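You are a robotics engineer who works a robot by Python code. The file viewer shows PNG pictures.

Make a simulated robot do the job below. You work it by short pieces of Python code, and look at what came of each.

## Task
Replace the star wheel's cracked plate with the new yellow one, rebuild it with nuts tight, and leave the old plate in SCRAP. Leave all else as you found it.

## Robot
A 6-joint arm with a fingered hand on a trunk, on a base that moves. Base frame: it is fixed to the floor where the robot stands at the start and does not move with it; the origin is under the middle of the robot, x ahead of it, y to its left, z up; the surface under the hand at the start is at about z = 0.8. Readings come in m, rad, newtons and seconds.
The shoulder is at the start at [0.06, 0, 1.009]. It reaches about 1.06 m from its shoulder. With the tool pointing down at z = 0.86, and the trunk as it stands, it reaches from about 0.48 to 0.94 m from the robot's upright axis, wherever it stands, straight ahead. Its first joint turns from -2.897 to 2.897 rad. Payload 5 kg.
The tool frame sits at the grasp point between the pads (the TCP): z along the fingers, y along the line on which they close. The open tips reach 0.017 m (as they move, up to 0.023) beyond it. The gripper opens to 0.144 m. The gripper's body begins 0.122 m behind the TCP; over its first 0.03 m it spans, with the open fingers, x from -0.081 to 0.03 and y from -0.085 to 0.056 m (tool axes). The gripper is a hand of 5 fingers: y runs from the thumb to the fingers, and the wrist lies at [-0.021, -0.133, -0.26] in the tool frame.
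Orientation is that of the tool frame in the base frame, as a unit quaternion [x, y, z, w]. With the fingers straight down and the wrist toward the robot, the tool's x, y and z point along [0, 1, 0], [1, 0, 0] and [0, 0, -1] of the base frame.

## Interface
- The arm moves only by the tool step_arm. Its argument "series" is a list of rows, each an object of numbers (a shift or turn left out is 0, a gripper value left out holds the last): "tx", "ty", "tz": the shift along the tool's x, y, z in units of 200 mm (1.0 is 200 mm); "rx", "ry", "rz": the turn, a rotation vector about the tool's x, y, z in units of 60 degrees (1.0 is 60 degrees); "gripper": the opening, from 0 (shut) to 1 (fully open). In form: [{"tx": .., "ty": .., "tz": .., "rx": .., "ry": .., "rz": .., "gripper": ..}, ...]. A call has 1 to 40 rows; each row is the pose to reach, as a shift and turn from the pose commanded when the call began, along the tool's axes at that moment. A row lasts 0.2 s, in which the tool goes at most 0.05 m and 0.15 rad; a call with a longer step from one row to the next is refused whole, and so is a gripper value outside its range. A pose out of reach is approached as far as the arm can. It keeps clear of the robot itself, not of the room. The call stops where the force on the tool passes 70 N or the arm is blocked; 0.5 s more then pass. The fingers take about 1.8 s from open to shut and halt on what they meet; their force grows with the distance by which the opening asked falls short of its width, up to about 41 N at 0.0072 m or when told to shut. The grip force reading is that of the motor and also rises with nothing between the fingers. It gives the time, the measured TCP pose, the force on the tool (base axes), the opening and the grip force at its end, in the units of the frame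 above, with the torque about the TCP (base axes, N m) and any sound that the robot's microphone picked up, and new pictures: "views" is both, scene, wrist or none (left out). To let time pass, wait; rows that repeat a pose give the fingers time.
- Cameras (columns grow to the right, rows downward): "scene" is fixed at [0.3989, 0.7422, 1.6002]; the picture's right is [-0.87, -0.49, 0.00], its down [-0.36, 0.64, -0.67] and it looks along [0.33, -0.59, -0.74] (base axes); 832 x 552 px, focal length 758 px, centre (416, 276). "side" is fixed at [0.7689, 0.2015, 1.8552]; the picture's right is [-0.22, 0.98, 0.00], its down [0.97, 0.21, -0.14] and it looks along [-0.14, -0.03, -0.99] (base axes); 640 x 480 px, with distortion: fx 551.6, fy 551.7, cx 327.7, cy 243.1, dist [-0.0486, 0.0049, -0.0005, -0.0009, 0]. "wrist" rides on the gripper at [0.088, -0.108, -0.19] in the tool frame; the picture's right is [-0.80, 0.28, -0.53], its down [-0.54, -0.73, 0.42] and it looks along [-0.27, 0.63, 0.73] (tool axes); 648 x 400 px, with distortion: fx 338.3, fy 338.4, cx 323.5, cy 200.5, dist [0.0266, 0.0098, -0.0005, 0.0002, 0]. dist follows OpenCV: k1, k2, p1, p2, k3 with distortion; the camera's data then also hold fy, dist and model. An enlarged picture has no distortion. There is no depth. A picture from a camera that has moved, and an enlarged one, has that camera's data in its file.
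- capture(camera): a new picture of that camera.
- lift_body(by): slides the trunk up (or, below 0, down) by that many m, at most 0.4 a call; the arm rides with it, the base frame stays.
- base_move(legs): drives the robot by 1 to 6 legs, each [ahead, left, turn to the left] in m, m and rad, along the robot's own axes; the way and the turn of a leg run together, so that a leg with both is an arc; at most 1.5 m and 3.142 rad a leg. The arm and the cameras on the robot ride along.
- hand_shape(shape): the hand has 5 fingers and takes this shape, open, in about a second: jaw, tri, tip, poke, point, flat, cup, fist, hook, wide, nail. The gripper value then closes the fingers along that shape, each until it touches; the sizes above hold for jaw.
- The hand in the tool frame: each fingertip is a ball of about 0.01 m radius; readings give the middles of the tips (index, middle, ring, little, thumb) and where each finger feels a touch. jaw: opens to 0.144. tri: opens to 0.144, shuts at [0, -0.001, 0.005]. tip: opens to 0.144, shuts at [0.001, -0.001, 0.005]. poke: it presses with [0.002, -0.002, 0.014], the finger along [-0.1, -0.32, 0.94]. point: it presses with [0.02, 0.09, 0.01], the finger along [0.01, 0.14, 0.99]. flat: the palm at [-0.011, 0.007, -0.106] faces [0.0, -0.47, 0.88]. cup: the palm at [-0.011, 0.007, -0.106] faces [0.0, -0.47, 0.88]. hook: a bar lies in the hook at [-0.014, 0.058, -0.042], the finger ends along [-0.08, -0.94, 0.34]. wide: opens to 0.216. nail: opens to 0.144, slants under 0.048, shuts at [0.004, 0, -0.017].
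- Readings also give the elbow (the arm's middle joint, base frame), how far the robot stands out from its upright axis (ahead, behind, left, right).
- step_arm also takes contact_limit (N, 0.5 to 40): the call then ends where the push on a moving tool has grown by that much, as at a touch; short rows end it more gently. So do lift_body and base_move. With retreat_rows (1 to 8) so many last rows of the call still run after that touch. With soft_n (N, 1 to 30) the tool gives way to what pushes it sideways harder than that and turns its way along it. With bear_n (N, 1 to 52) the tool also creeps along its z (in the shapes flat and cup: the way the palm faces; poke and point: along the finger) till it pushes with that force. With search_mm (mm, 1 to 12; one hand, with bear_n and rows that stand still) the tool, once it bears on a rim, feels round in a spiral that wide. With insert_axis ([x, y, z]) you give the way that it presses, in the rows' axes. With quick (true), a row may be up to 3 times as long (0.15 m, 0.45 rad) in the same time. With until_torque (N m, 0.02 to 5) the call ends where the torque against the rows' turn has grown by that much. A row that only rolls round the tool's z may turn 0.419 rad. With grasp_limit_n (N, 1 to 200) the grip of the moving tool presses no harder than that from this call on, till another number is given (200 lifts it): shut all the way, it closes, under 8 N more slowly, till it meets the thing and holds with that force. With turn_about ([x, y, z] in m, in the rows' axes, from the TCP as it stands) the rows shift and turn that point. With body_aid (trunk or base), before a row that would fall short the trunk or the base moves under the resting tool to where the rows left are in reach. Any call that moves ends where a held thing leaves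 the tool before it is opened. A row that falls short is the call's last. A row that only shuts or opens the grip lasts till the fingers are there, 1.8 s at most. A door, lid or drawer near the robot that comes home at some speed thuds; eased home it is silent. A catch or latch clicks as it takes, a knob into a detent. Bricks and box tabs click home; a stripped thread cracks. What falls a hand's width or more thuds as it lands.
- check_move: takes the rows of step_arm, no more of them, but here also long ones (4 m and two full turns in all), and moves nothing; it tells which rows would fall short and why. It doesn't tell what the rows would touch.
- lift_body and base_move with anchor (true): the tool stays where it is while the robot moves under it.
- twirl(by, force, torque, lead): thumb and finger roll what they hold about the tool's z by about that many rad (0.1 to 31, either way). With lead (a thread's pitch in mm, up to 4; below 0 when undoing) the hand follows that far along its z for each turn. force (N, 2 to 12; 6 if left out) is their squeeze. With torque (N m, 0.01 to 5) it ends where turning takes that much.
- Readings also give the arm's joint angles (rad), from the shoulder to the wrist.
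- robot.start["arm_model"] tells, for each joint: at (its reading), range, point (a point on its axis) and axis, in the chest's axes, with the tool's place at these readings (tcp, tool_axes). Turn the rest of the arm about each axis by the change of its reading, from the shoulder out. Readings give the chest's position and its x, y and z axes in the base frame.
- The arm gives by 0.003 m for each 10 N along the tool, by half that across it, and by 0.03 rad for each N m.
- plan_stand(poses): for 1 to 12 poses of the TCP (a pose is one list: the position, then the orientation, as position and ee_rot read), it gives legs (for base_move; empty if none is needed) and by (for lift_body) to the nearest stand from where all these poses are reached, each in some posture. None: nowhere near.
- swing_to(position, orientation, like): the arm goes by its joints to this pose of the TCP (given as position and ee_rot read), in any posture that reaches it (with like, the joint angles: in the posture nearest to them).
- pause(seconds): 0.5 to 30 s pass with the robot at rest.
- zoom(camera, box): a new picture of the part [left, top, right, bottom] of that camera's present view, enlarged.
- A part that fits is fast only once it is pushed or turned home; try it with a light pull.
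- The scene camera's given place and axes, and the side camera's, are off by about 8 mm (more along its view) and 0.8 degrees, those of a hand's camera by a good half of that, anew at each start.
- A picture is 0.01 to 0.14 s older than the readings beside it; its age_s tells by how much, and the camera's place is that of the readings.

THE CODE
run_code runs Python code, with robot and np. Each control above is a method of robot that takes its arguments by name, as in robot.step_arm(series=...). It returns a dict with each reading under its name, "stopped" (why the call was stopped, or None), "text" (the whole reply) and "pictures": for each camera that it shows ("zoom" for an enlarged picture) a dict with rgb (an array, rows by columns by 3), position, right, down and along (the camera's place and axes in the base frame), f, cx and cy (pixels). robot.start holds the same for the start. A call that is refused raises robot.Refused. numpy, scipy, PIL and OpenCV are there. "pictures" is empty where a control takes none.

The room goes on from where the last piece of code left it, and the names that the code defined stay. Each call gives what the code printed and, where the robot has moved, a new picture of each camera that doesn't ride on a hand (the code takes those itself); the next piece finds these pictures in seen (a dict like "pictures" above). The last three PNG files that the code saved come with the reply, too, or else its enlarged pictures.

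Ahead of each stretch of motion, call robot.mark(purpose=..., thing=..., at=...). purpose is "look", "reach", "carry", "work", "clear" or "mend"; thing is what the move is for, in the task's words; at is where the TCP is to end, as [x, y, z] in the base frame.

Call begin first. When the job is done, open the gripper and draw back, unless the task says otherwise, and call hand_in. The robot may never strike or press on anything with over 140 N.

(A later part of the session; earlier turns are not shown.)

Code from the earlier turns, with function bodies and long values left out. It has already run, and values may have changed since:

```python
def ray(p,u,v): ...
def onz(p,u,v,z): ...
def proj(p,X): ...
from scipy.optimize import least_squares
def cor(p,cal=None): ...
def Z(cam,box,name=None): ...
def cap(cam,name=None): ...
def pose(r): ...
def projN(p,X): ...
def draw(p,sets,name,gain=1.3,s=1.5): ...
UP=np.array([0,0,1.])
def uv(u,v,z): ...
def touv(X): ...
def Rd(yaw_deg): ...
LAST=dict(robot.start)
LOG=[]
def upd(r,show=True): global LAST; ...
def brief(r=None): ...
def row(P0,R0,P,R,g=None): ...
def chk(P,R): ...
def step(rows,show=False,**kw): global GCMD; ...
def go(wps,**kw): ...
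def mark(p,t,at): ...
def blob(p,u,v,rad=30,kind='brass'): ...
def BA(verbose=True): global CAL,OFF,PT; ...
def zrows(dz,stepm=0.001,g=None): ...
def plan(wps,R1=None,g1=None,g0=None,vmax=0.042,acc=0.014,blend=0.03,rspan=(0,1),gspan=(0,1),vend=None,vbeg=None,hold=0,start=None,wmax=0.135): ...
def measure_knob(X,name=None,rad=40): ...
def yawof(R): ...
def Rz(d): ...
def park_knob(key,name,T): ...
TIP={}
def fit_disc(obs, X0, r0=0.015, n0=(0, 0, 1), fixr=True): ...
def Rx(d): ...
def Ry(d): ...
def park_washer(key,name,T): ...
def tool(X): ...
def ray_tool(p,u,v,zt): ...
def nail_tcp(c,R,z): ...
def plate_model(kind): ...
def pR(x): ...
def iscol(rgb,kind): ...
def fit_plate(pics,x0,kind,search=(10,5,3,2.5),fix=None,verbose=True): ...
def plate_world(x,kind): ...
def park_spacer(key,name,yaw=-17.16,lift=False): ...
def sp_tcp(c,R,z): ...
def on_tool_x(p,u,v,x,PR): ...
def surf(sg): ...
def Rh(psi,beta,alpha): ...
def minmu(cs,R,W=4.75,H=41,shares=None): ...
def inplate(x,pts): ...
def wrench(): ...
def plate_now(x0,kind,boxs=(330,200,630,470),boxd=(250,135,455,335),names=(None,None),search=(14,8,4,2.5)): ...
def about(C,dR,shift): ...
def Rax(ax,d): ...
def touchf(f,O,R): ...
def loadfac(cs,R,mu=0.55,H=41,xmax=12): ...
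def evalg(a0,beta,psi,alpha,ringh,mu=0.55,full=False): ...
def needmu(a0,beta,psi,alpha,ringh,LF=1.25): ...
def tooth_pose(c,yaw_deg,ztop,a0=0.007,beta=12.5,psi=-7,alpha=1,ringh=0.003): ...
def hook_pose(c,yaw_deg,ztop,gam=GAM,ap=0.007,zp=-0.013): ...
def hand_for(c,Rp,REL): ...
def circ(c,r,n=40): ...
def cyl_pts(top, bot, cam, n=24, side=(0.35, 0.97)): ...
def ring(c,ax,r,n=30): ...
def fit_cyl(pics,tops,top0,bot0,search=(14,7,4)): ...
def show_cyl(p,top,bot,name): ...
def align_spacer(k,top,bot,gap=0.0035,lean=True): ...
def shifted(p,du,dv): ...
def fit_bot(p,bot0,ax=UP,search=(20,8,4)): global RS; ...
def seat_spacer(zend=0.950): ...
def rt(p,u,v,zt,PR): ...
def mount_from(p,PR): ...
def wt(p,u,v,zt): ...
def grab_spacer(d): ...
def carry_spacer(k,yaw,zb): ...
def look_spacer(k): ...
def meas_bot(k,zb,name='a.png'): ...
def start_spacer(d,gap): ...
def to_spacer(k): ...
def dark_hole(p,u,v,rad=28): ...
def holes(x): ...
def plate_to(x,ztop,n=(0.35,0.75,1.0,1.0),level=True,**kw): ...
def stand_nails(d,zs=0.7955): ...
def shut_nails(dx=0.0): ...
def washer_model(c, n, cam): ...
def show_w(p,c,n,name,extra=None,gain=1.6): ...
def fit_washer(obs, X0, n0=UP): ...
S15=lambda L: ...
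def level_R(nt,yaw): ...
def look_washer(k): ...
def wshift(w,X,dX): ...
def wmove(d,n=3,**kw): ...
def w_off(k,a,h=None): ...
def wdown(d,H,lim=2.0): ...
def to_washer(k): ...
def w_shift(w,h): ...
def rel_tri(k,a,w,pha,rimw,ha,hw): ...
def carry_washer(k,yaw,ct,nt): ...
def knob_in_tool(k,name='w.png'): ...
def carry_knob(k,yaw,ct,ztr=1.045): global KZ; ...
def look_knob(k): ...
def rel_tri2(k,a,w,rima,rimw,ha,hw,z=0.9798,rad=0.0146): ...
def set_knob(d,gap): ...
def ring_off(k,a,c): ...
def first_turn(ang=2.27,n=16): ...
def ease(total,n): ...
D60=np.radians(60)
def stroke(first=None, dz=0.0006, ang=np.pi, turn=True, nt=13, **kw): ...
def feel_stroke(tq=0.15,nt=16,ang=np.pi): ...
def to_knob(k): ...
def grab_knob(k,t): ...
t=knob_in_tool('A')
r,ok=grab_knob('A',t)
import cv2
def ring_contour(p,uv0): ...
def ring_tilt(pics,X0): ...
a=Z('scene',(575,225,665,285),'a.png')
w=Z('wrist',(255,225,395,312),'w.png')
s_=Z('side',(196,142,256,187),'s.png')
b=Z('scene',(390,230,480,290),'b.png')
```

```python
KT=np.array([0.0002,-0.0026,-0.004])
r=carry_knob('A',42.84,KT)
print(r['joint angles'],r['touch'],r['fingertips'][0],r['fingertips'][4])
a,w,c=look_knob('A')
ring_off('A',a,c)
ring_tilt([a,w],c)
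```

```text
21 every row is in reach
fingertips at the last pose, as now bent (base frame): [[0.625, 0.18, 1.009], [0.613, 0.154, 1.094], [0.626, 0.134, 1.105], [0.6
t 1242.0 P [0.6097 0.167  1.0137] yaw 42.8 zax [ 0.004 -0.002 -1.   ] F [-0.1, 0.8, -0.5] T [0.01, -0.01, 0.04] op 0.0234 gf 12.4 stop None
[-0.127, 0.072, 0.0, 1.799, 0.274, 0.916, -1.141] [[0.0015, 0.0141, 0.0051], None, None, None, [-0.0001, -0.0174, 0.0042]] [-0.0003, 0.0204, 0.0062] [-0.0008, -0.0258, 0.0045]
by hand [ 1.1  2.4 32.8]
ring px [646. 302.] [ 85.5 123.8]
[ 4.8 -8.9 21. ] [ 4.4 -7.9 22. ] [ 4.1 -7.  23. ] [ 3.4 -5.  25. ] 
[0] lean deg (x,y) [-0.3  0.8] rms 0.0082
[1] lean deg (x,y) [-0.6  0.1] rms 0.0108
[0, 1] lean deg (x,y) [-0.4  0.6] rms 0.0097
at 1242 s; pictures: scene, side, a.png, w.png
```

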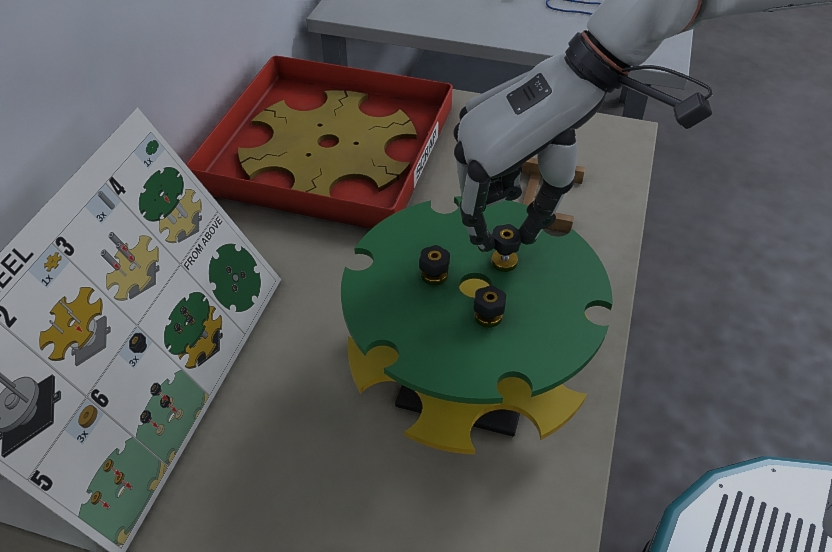

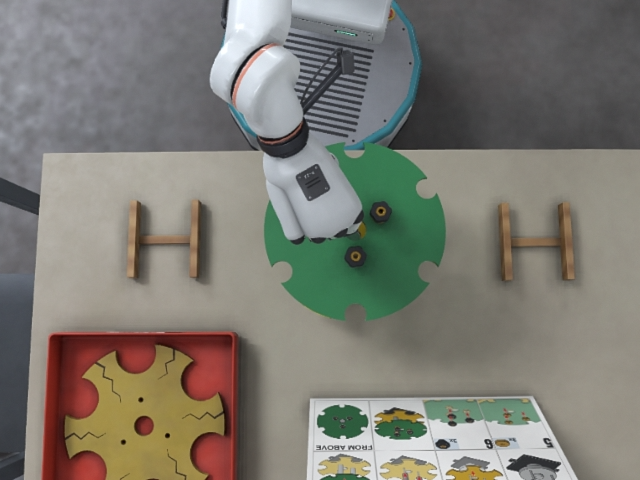

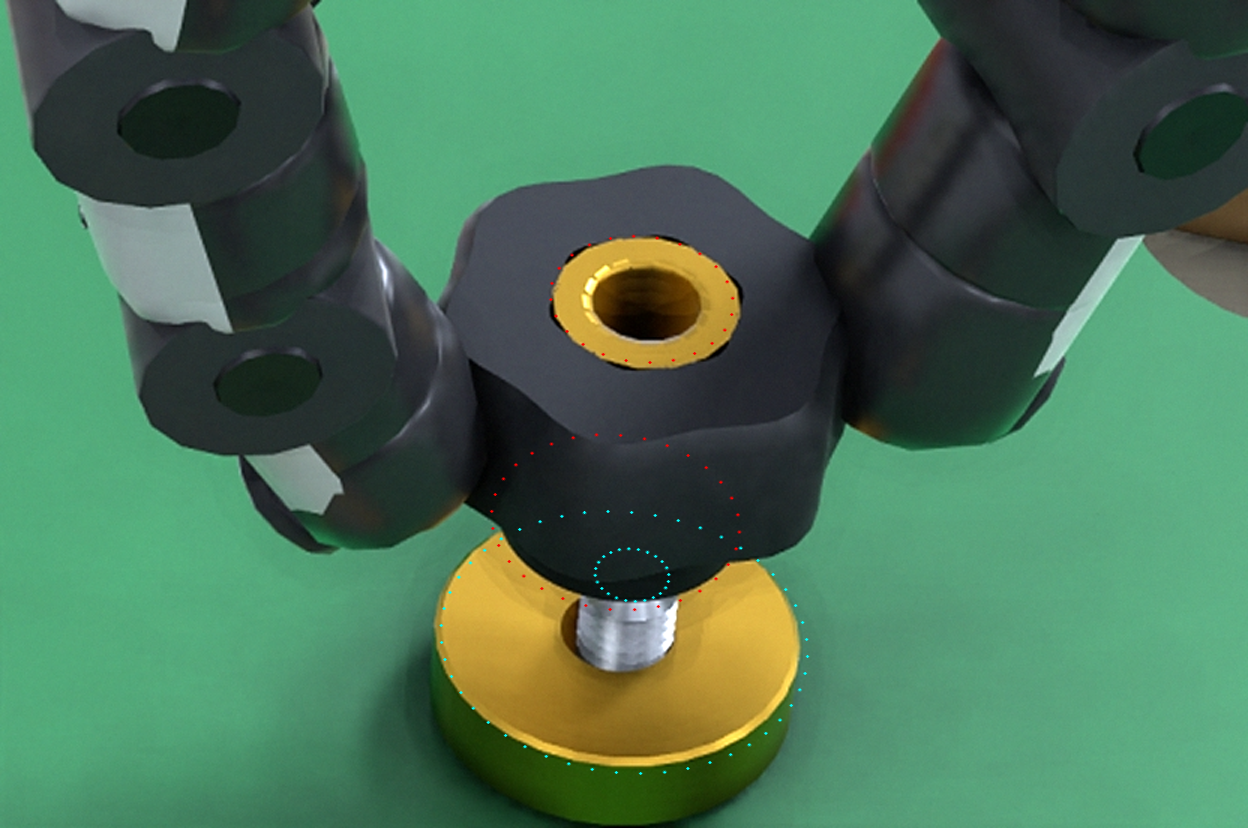

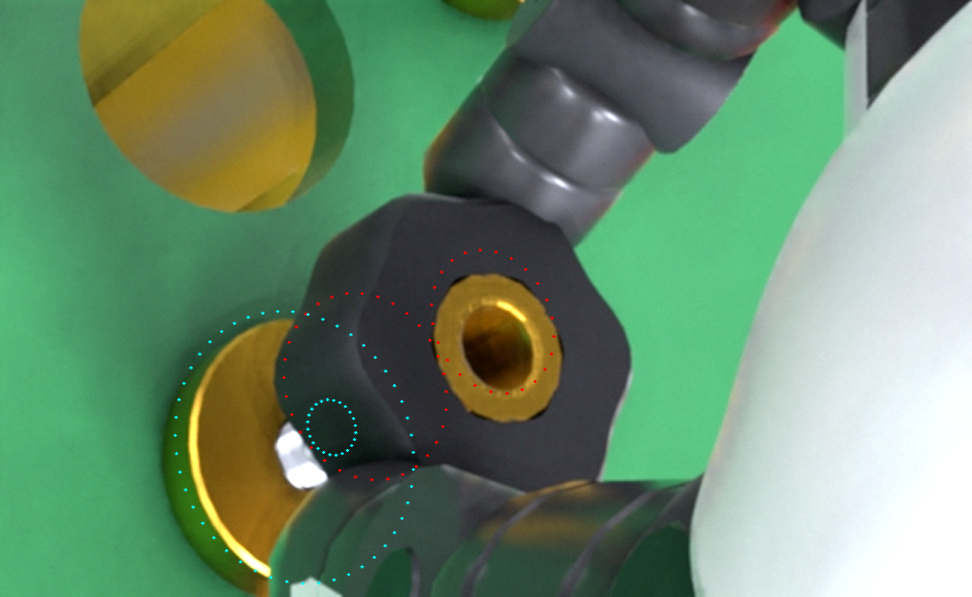

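```python
X=rel_tri2('A',a,w,[(436,625),(620,765),(800,645),(500,733),(740,733),(470,555),(775,578)],[(290,320),(235,337),(200,385),(191,440),(204,500),(234,548),(267,575)],(646,302),(498,348))
for dz in (0.031,0.032,0.033): print(((onz(cor(a),646/1.5,302/1.5,TIP['A'][2]+dz)-TIP['A'])*1000).round(1))
```

```text
washer [ 0.8 -0.3 -7.7] r 0.0149 shift [4.9 3.8] res [-0.17  0.2   0.09 -0.07 -0.15 -0.03  0.12] tri [ 1.3  0.6 30.7] [0. 0.]
[ 1.2  0.9 31. ]
[ 0.8  1.9 32. ]
[ 0.5  2.9 33. ]
at 1242 s; pictures: none, as the robot has not moved
```

```python
r=set_knob(-np.array([0.0011,0.0011]),0.0062)
a,w,c=look_knob('A')
ring_off('A',a,c)
ring_tilt([a,w],c)
print([l for l in r['text'].split('\n') if 'allow' in l])
```

```text
t 1244.4 P [0.6088 0.1644 1.005 ] yaw 42.8 zax [ 0.004 -0.002 -1.   ] F [-0.4, -0.5, 0.8] T [-0.02, -0.01, -0.01] op 0.0233 gf 11.8 stop stopped in row 9: the force on the tool changed by as much as was asked; the commanded pose now lies on the row's line, as far along as the tool got
went down 0.0087 [[0.0012, 0.0141, 0.006], None, None, None, [0.0005, -0.0165, 0.0034]]
by hand [ 0.2 -0.2 24.1]
ring px [639. 320.] [ 84.6 122.4]
[ 0.4 -1.  21. ] [ 0.1 -0.  22. ] [-0.3  0.9 23. ] [-1.   2.9 25. ] 
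[0] lean deg (x,y) [0.1 0.2] rms 0.0089
[1] lean deg (x,y) [-0.5 -0.4] rms 0.0116
[0, 1] lean deg (x,y) [-0.1  0. ] rms 0.0105
["joints allow a turn about the tool's z of: [2.793, -1.571]"]
at 1244 s; pictures: scene, side, a.png, w.png
```

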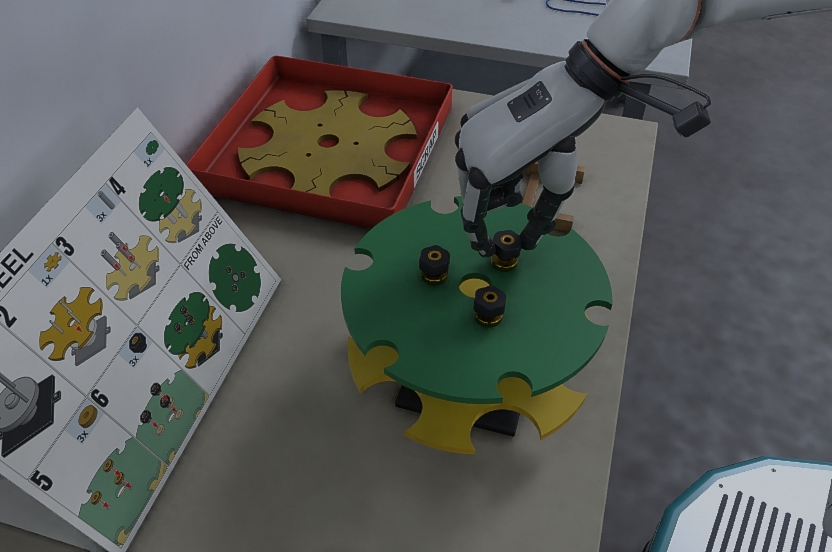

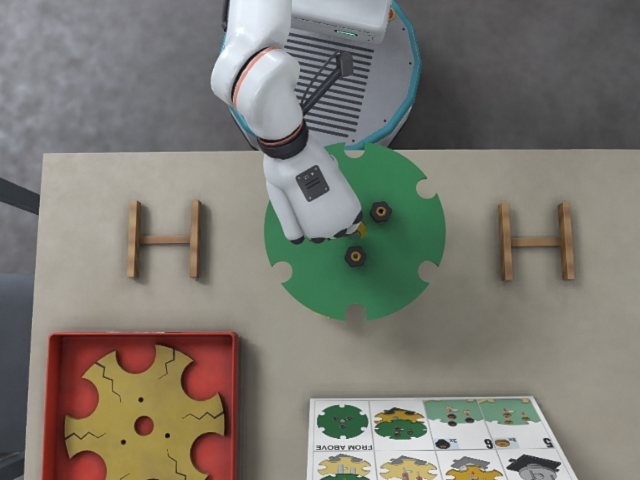

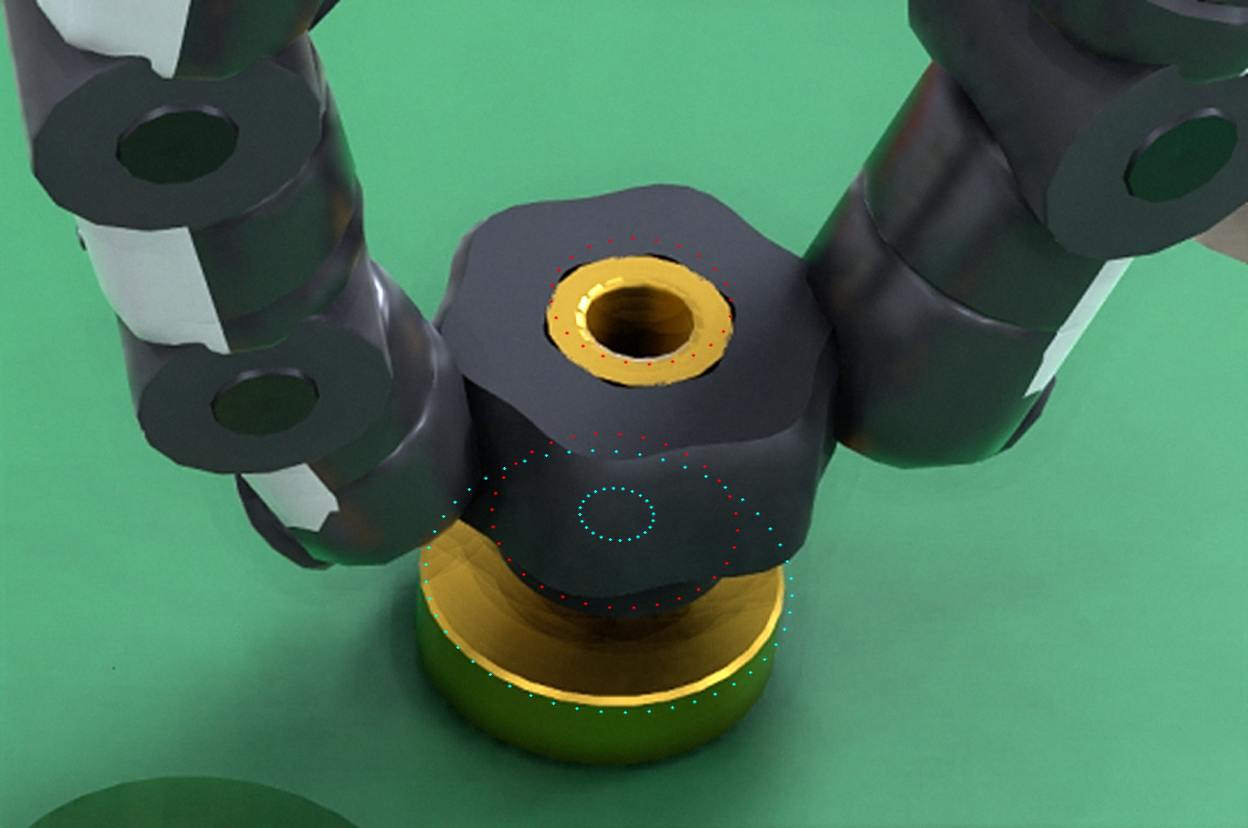

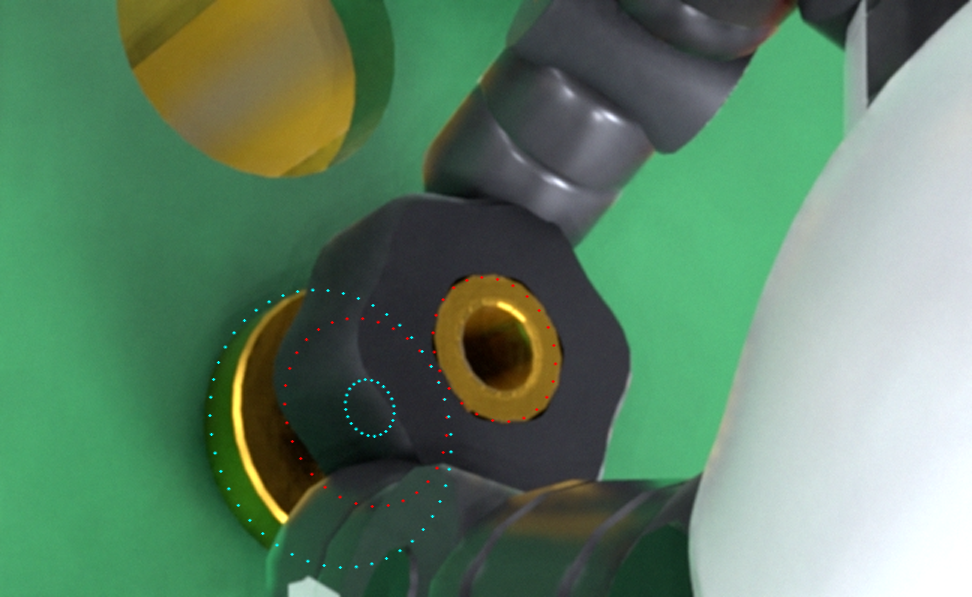

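```python
s=proj(cor(cap('scene')),TIP['A']);BOXA=(s[0]-54,s[1]-40,s[0]+54,s[1]+32)
Z('scene',BOXA,'b0.png')
r=first_turn()
P,R=pose(LAST);print(r['fingertips'][0],r['fingertips'][4],r['touch'],'axis',(P+R@np.r_[KT[:2],0]).round(4))
print([l for l in r['text'].split('\n') if 'allow' in l])
Z('scene',BOXA,'a.png');Z('wrist',(255,225,395,312),'w.png')
```

```text
t 1248.0 P [0.6077 0.1621 1.0046] yaw -87.5 zax [ 0.006 -0.002 -1.   ] F [1.1, 2.0, 3.5] T [-0.04, -0.05, 0.0] op 0.0228 gf 11.7 stop None
[-0.0003, 0.0204, 0.0062] [-0.0008, -0.0258, 0.0045] [[0.0, 0.0141, 0.0058], None, None, None, [-0.0008, -0.0182, 0.0041]] axis [0.6078 0.1647 1.0046]
["joints allow a turn about the tool's z of: [0.698, -3.84]"]
at 1248 s; pictures: scene, side, b0.png, a.png, w.png
```

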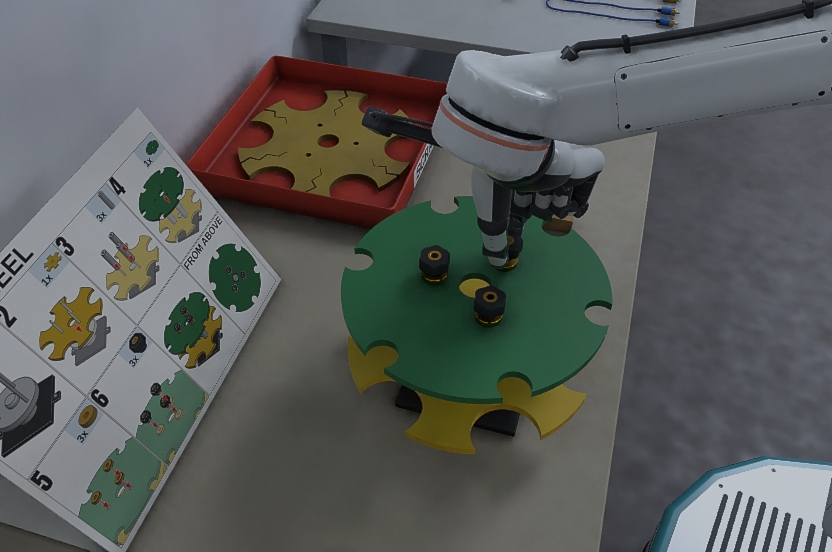

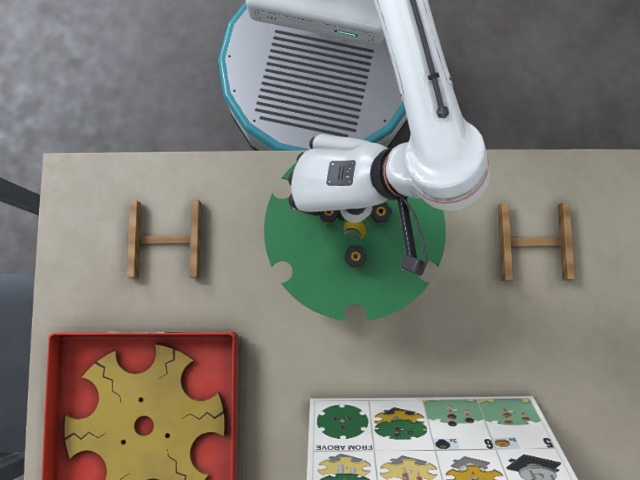

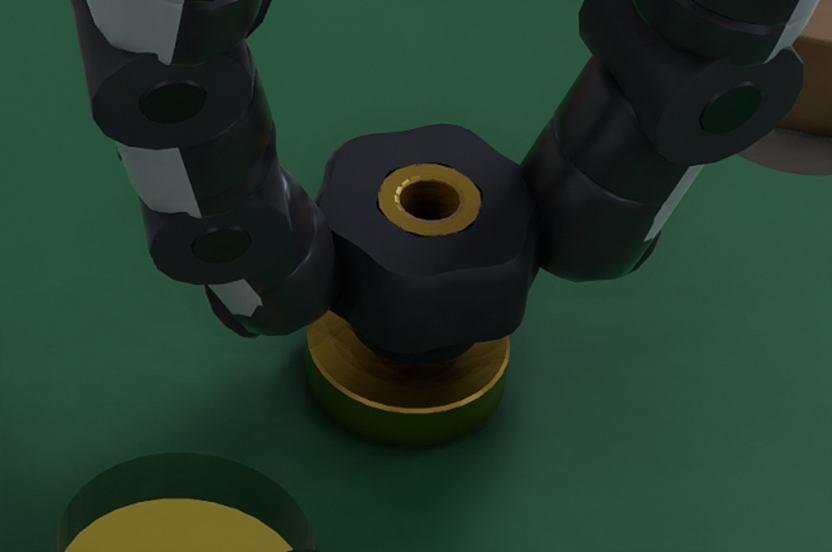

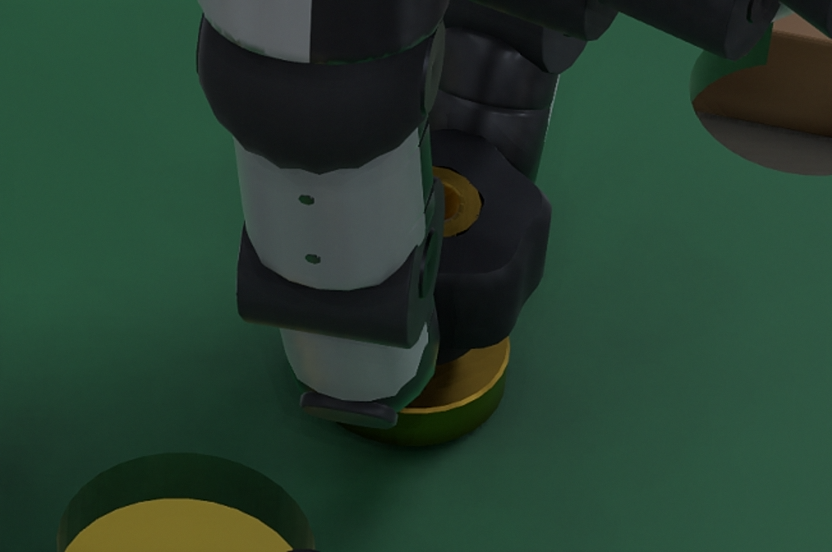

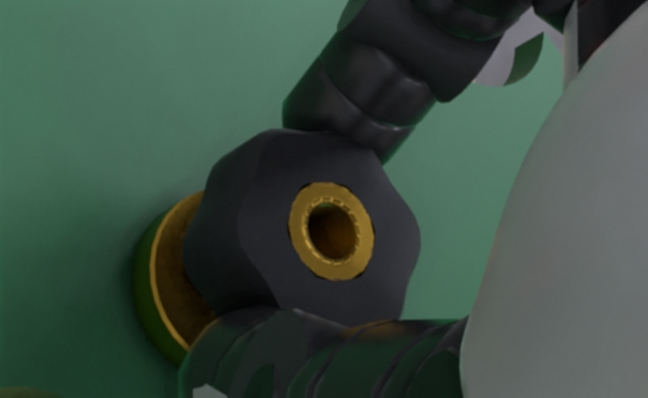

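```python
AX=np.array([0.6077,0.1640,1.0035]); mark('work','knob nut',AX-UP*0.004)
r=stroke(first=AX,grasp_limit_n=12)
print(r['fingertips'][0],r['fingertips'][4],r['touch'])
Z('scene',BOXA,'a.png');Z('wrist',(255,225,395,312),'w.png')
```

```text
t 1257.5 P [0.6064 0.1617 1.0022] yaw -87.6 zax [ 0.008 -0.004 -1.   ] F [3.3, 0.5, -0.7] T [0.02, -0.05, 0.01] op 0.0243 gf 12.2 stop None
[-0.0001, 0.0228, 0.0062] [0.0008, -0.0254, 0.0037] [[-0.0001, 0.0146, 0.0065], None, None, None, [0.0009, -0.0161, 0.0043]]
at 1257 s; pictures: scene, side, a.png, w.png
```

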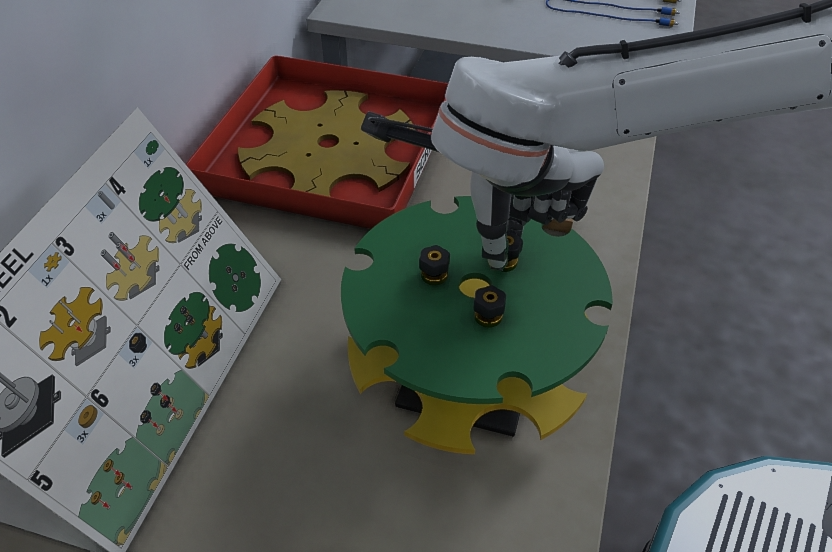

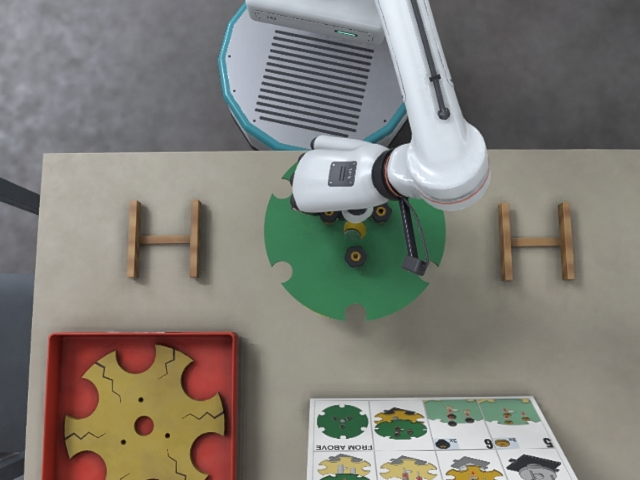

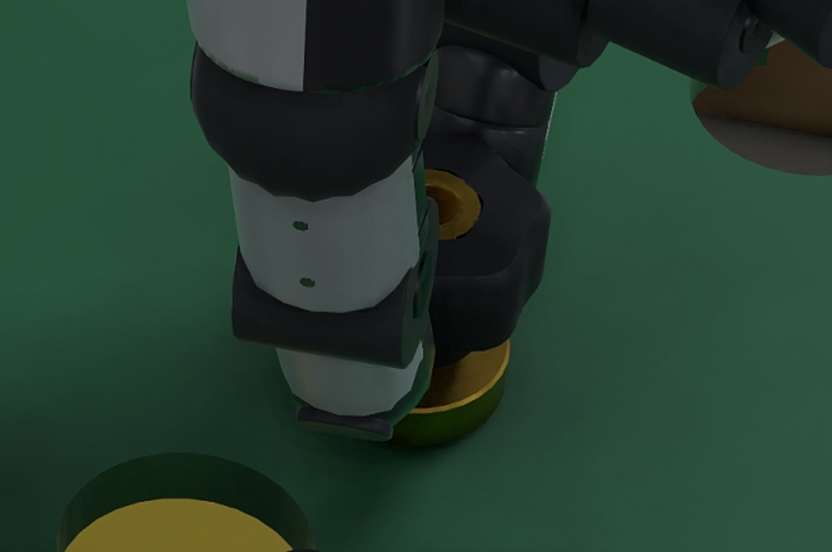

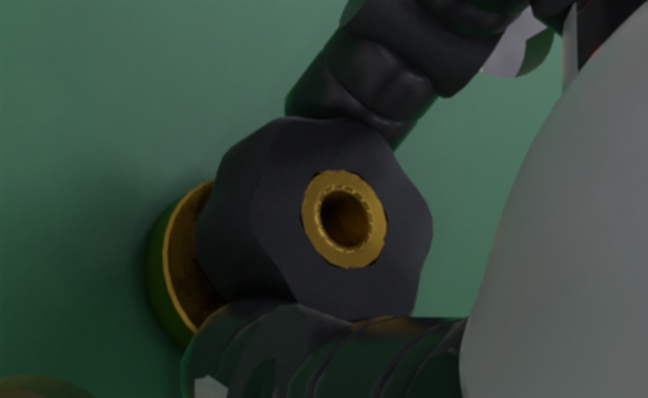

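```python
P,R=pose(LAST)
for i in range(5):
    r=stroke(first=(P+np.array([0.0008,0.0003,-0.0005])) if i==0 else None)
    if r['stopped'] or abs(r['wrist_torque'][2])>0.15 or np.linalg.norm(r['ft_force'])>12: break
print(r['fingertips'][0],r['fingertips'][4],r['touch'])
Z('scene',BOXA,'a.png');Z('wrist',(255,225,395,312),'w.png')
```

```text
t 1267.3 P [0.6068 0.164  1.0006] yaw -87.5 zax [ 0.01  -0.002 -1.   ] F [-2.2, 1.8, -0.4] T [0.0, 0.03, 0.0] op 0.0282 gf 11.8 stop None
t 1277.5 P [0.6072 0.1634 1.0011] yaw -87.4 zax [ 0.004 -0.006 -1.   ] F [1.0, -1.4, 0.5] T [0.01, -0.04, 0.04] op 0.0262 gf 11.8 stop None
t 1287.0 P [0.6073 0.1627 1.0003] yaw -87.4 zax [ 0.008 -0.006 -1.   ] F [2.3, -0.7, -0.6] T [-0.01, 0.04, 0.06] op 0.022 gf 12.1 stop None
t 1296.4 P [0.6075 0.1636 1.0009] yaw -87.7 zax [ 0.014 -0.004 -1.   ] F [3.7, 1.6, 0.8] T [0.02, -0.03, 0.05] op 0.0243 gf 12.2 stop None
t 1305.8 P [0.6061 0.1629 0.9985] yaw -87.7 zax [ 0.008 -0.004 -1.   ] F [3.5, 0.1, 0.1] T [0.02, -0.03, 0.01] op 0.0228 gf 11.9 stop None
[0.0012, 0.0219, 0.0062] [0.0005, -0.0244, 0.0038] [[0.0009, 0.0152, 0.0061], None, None, None, [0.0021, -0.0152, 0.0039]]
at 1306 s; pictures: scene, side, a.png, w.png
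```

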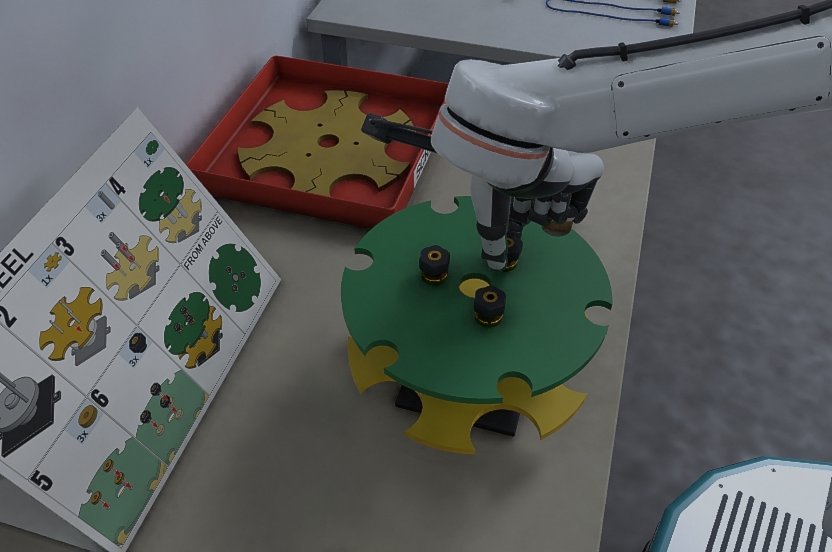

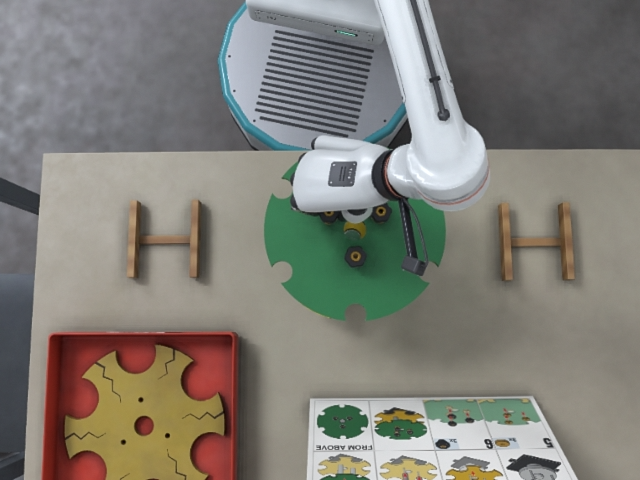

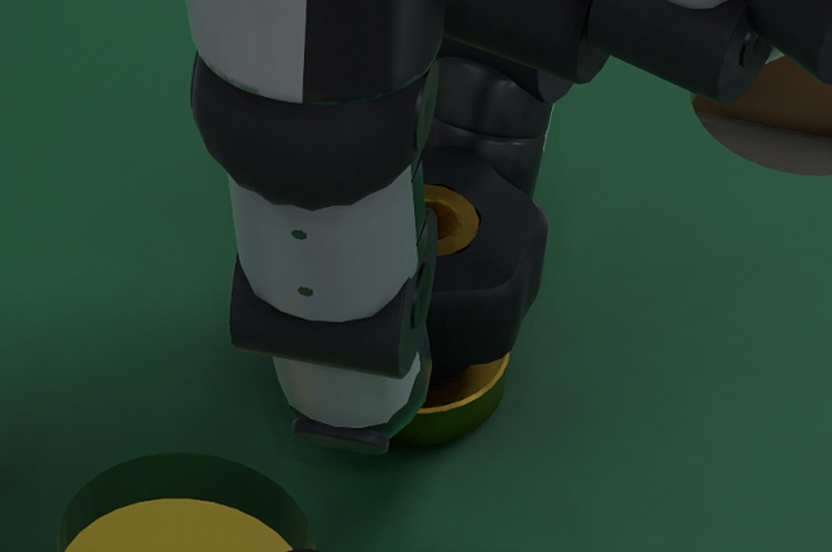

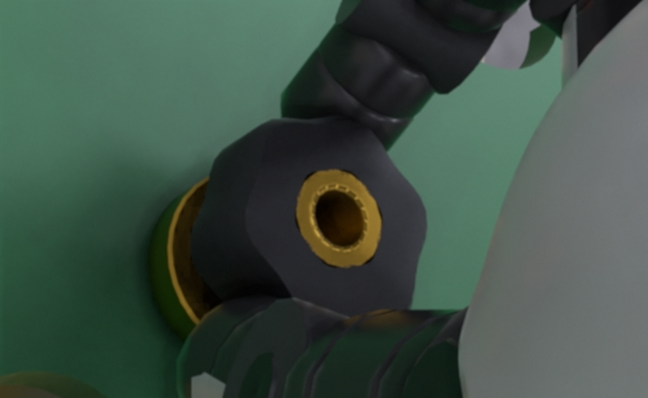

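```python
for i in range(2):
    r=feel_stroke()
    if r['stopped']: break
print(r['text'])
Z('scene',BOXA,'a.png');Z('wrist',(255,225,395,312),'w.png')
```

```text
t 1312.6 P [0.6062 0.1645 0.9993] yaw 92.6 zax [ 0.004  0.    -1.   ] F [-1.2, 2.9, 0.0] T [0.05, 0.0, 0.04] op 0.0266 gf 12.4 stop None
t 1316.3 P [0.6071 0.1632 0.9988] yaw -87.5 zax [ 0.006 -0.002 -1.   ] F [3.9, -0.5, 0.4] T [-0.04, -0.01, 0.04] op 0.025 gf 11.7 stop None
   turned 180 deg
t 1322.6 P [0.6071 0.1616 0.9977] yaw 92.6 zax [ 0.002  0.    -1.   ] F [-0.1, -0.7, 0.4] T [0.0, 0.0, 0.01] op 0.0296 gf 12.9 stop None
t 1326.4 P [0.6072 0.1629 0.9986] yaw -72.5 zax [ 0.015 -0.004 -1.   ] F [0.0, 0.2, 0.6] T [0.0, 0.04, 0.28] op 0.0293 gf 12.0 stop stopped in row 16: the torque grew by the amount asked; the commanded pose is now the measured one
   turned 165 deg
clock: 1326.4
position: [0.6072, 0.1629, 0.9986]
ee_rot: [0.988, 0.152, 0.007, 0.003]
ft_force: [0.0, 0.2, 0.6]
wrist_torque: [0.0, 0.04, 0.28]
opening: 0.0293
grip_force: 12.0
shape: tip
fingertips: [[0.0009, 0.0239, 0.0046], [-0.0121, -0.0038, -0.0845], [-0.0357, -0.006, -0.0924], [-0.0532, -0.0073, -0.0998], [-0.0015, -0.0249, 0.0033]]
touch: [[-0.0019, 0.0169, 0.0054], -, -, -, [0.0003, -0.0169, 0.0041]]
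joint angles: [-0.532, 0.335, 0.0, 1.506, -1.196, 1.784, 1.368]
elbow: [0.1916, 0.0768, 1.3294]
joints allow a turn about the tool's z of: [0.873, -3.491]
trunk travel left (down, up): [-0.418, 0.172]
robot x, y, heading: [-0.0039, 0.0038, 0.002]
stands out: [0.668, 0.319, 0.344, 0.319]
chest position: [0.0007, 0.0013, 1.009]
chest axes: [[1.0, -0.0001, -0.0011], [0.0001, 1.0, -0.0011], [0.0011, 0.0011, 1.0]]
stopped in row 16: the torque grew by the amount asked; the commanded pose is now the measured one
at 1326 s; pictures: scene, side, a.png, w.png
```

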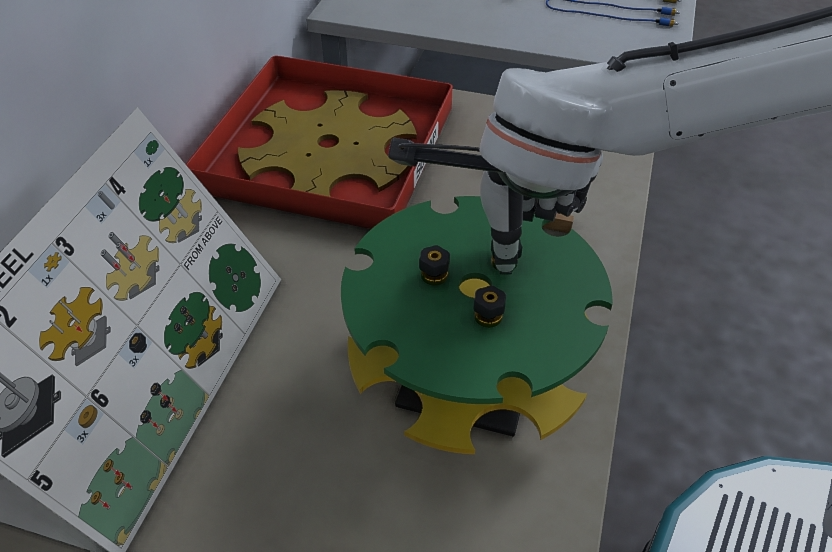

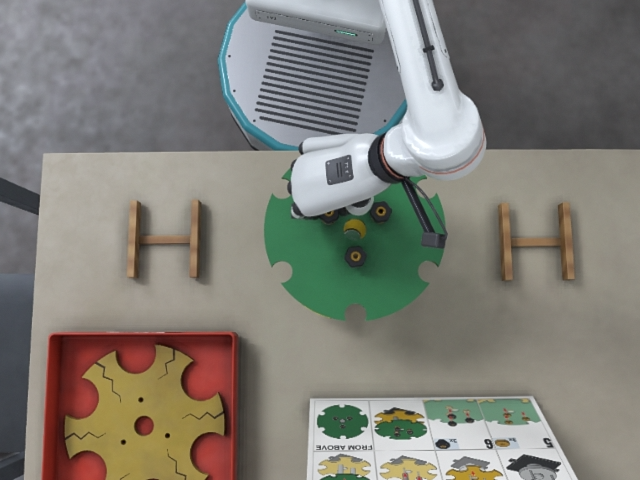

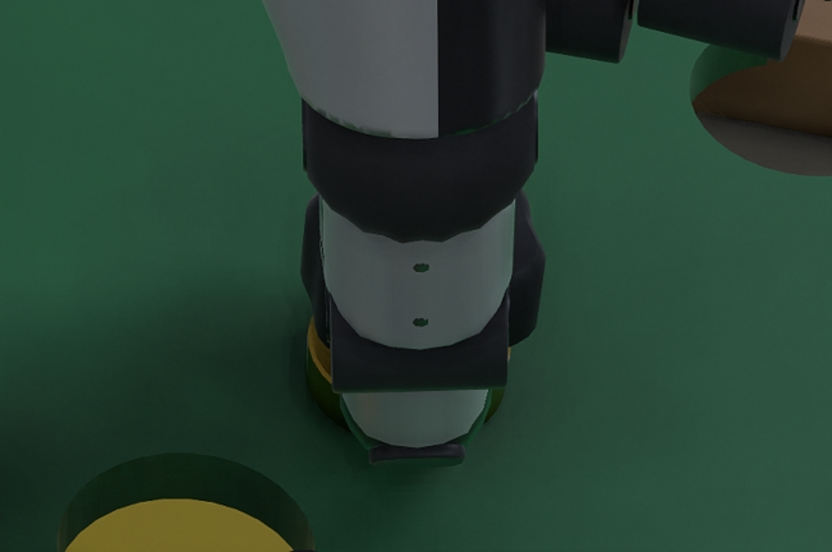

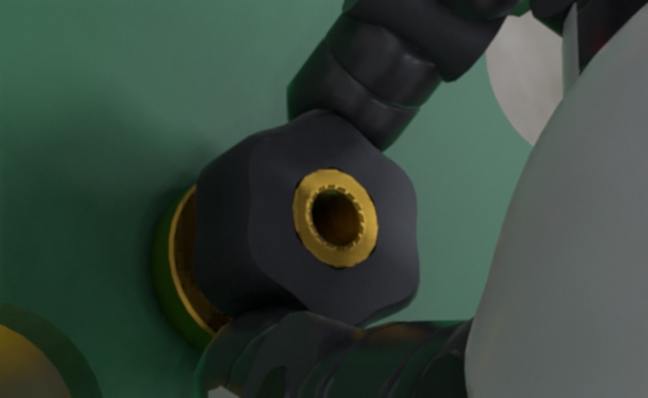

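```python
mark('work','knob nut',pose(LAST)[0])
r=step([{'gripper':0.0}]*2,grasp_limit_n=36)
r=step([{'rz':0.03*(i+1)/D60} for i in range(12)],until_torque=0.36)
print(r['text'])
Z('wrist',(255,225,395,312),'w.png')
```

```text
t 1327.3 P [0.6078 0.1632 0.9981] yaw -72.3 zax [ 0.015 -0.004 -1.   ] F [0.3, 0.0, -0.6] T [0.0, -0.04, 0.28] op 0.0261 gf 36.3 stop None
t 1332.8 P [0.6058 0.1644 0.9979] yaw -90.9 zax [ 0.008 -0.002 -1.   ] F [-3.8, 0.4, -1.1] T [-0.05, 0.02, 0.67] op 0.026 gf 36.2 stop stopped in row 12: the torque grew by the amount asked; the commanded pose is now the measured one
clock: 1332.8
position: [0.6058, 0.1644, 0.9979]
ee_rot: [1.0, -0.008, 0.004, 0.001]
ft_force: [-3.8, 0.4, -1.1]
wrist_torque: [-0.05, 0.02, 0.67]
opening: 0.026
grip_force: 36.2
shape: tip
fingertips: [[0.0017, 0.0236, 0.0046], [-0.012, -0.003, -0.0847], [-0.0358, -0.0056, -0.0927], [-0.0524, -0.0066, -0.1003], [0.0008, -0.023, 0.0046]]
touch: [[-0.0003, 0.0185, 0.0057], -, -, -, [0.0022, -0.0156, 0.0039]]
joint angles: [-0.517, 0.463, 0.0, 1.321, -1.269, 2.094, 1.419]
elbow: [0.2284, 0.0949, 1.3079]
joints allow a turn about the tool's z of: [0.524, -3.84]
trunk travel left (down, up): [-0.418, 0.172]
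robot x, y, heading: [-0.0038, 0.0039, 0.002]
stands out: [0.711, 0.319, 0.357, 0.319]
chest position: [0.0005, 0.0015, 1.009]
chest axes: [[1.0, 0.0, -0.0008], [0.0, 1.0, -0.0011], [0.0008, 0.0011, 1.0]]
stopped in row 12: the torque grew by the amount asked; the commanded pose is now the measured one
at 1333 s; pictures: scene, side, w.png
```

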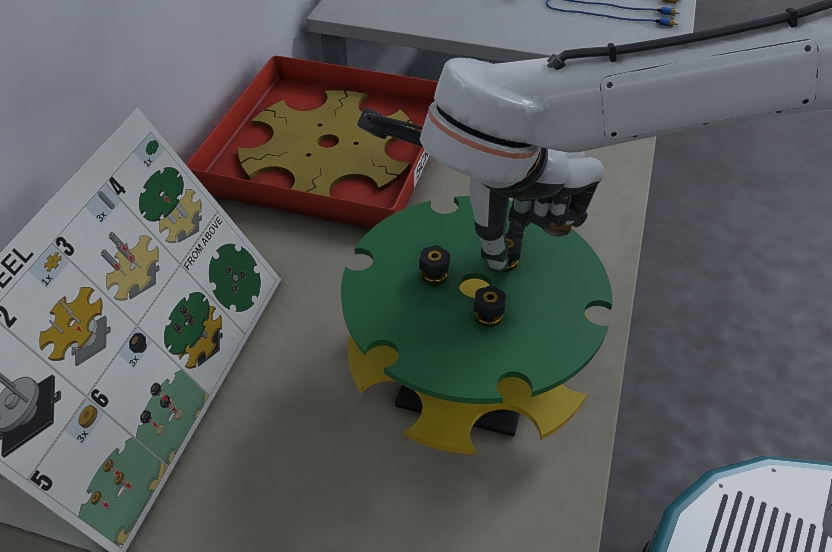

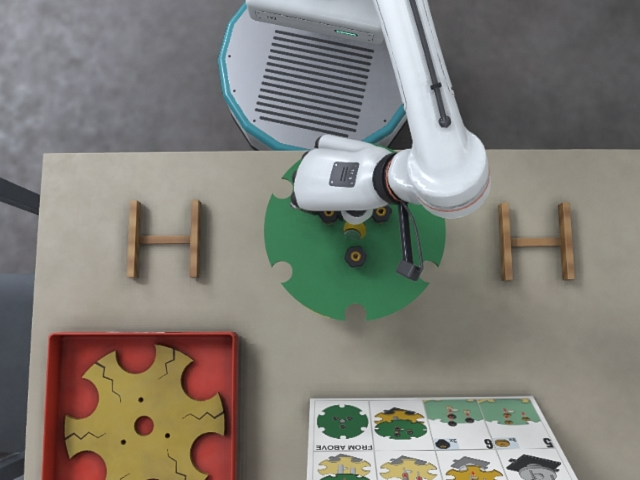

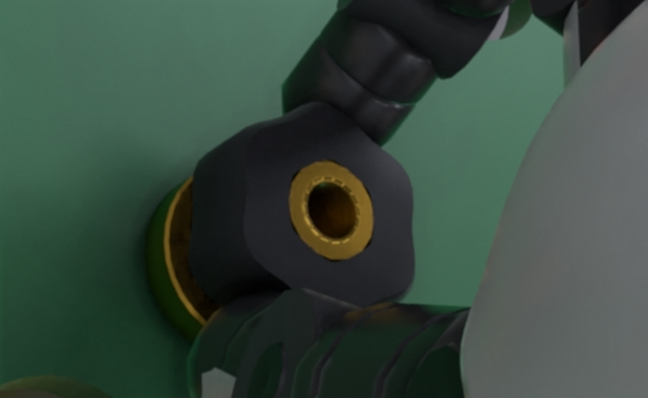

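```python
T=np.array([0.50,-0.08,1.09])
mark('clear','star wheel',T)
r=step([{'gripper':0.33}],grasp_limit_n=12)
P,R=pose(LAST)
L1=1.07-P[2];L=L1+np.linalg.norm(T-np.r_[P[:2],1.07])
rows=plan([np.r_[P[:2],1.07],T],R1=Rd(-25),g1=1.0,g0=0.33,gspan=(0.05/L,0.9),vmax=0.042,blend=0.04,rspan=(0.025/L,1.0),vbeg=(0.012,0.01),hold=1)
t=robot.check_move(series=rows)['text'];print(len(rows),t[:200]);assert t.startswith('every')
r=step(rows)
print(r['text'])
Z('scene',(320,170,650,470),'a.png');Z('side',(240,130,470,335),'s.png');Z('scene',(400,215,540,340),'b.png')
```

```text
t 1334.7 P [0.6063 0.1642 0.9978] yaw -90.9 zax [ 0.006 -0.004 -1.   ] F [0.0, 0.7, -0.9] T [-0.02, -0.02, 0.03] op 0.0483 gf 0.0 stop None
15 every row is in reach
fingertips at the last pose, as now bent (base frame): [[0.526, -0.094, 1.083], [0.485, -0.087, 1.158], [0.472, -0.108, 1.171], [0.463, -0.121, 1.179], [0.464, -0.063, 1.085]]
t 1338.8 P [ 0.4963 -0.0783  1.0889] yaw -26.1 zax [ 0.007  0.004 -1.   ] F [-0.4, -0.5, 0.0] T [-0.01, 0.0, -0.01] op 0.138 gf 0.2 stop None
clock: 1338.8
position: [0.4963, -0.0783, 1.0889]
ee_rot: [0.849, 0.529, 0.004, 0.0]
ft_force: [-0.4, -0.5, 0.0]
wrist_torque: [-0.01, 0.0, -0.01]
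opening: 0.138
grip_force: 0.2
shape: tip
fingertips: [[-0.0003, 0.0812, 0.0038], [-0.0115, -0.005, -0.0674], [-0.0366, -0.01, -0.0791], [-0.053, -0.0112, -0.0879], [-0.0008, -0.0828, 0.0033]]
joint angles: [0.131, -0.407, 0.0, 2.073, -0.52, 1.011, 0.159]
elbow: [-0.0434, 0.0145, 1.3488]
joints allow a turn about the tool's z of: [2.094, -2.094]
trunk travel left (down, up): [-0.418, 0.172]
robot x, y, heading: [-0.0038, 0.0039, 0.002]
stands out: [0.585, 0.319, 0.319, 0.319]
chest position: [0.0008, -0.0004, 1.009]
chest axes: [[1.0, 0.0, -0.0003], [0.0, 1.0, -0.0003], [0.0003, 0.0003, 1.0]]
at 1339 s; pictures: scene, side, a.png, s.png, b.png
```

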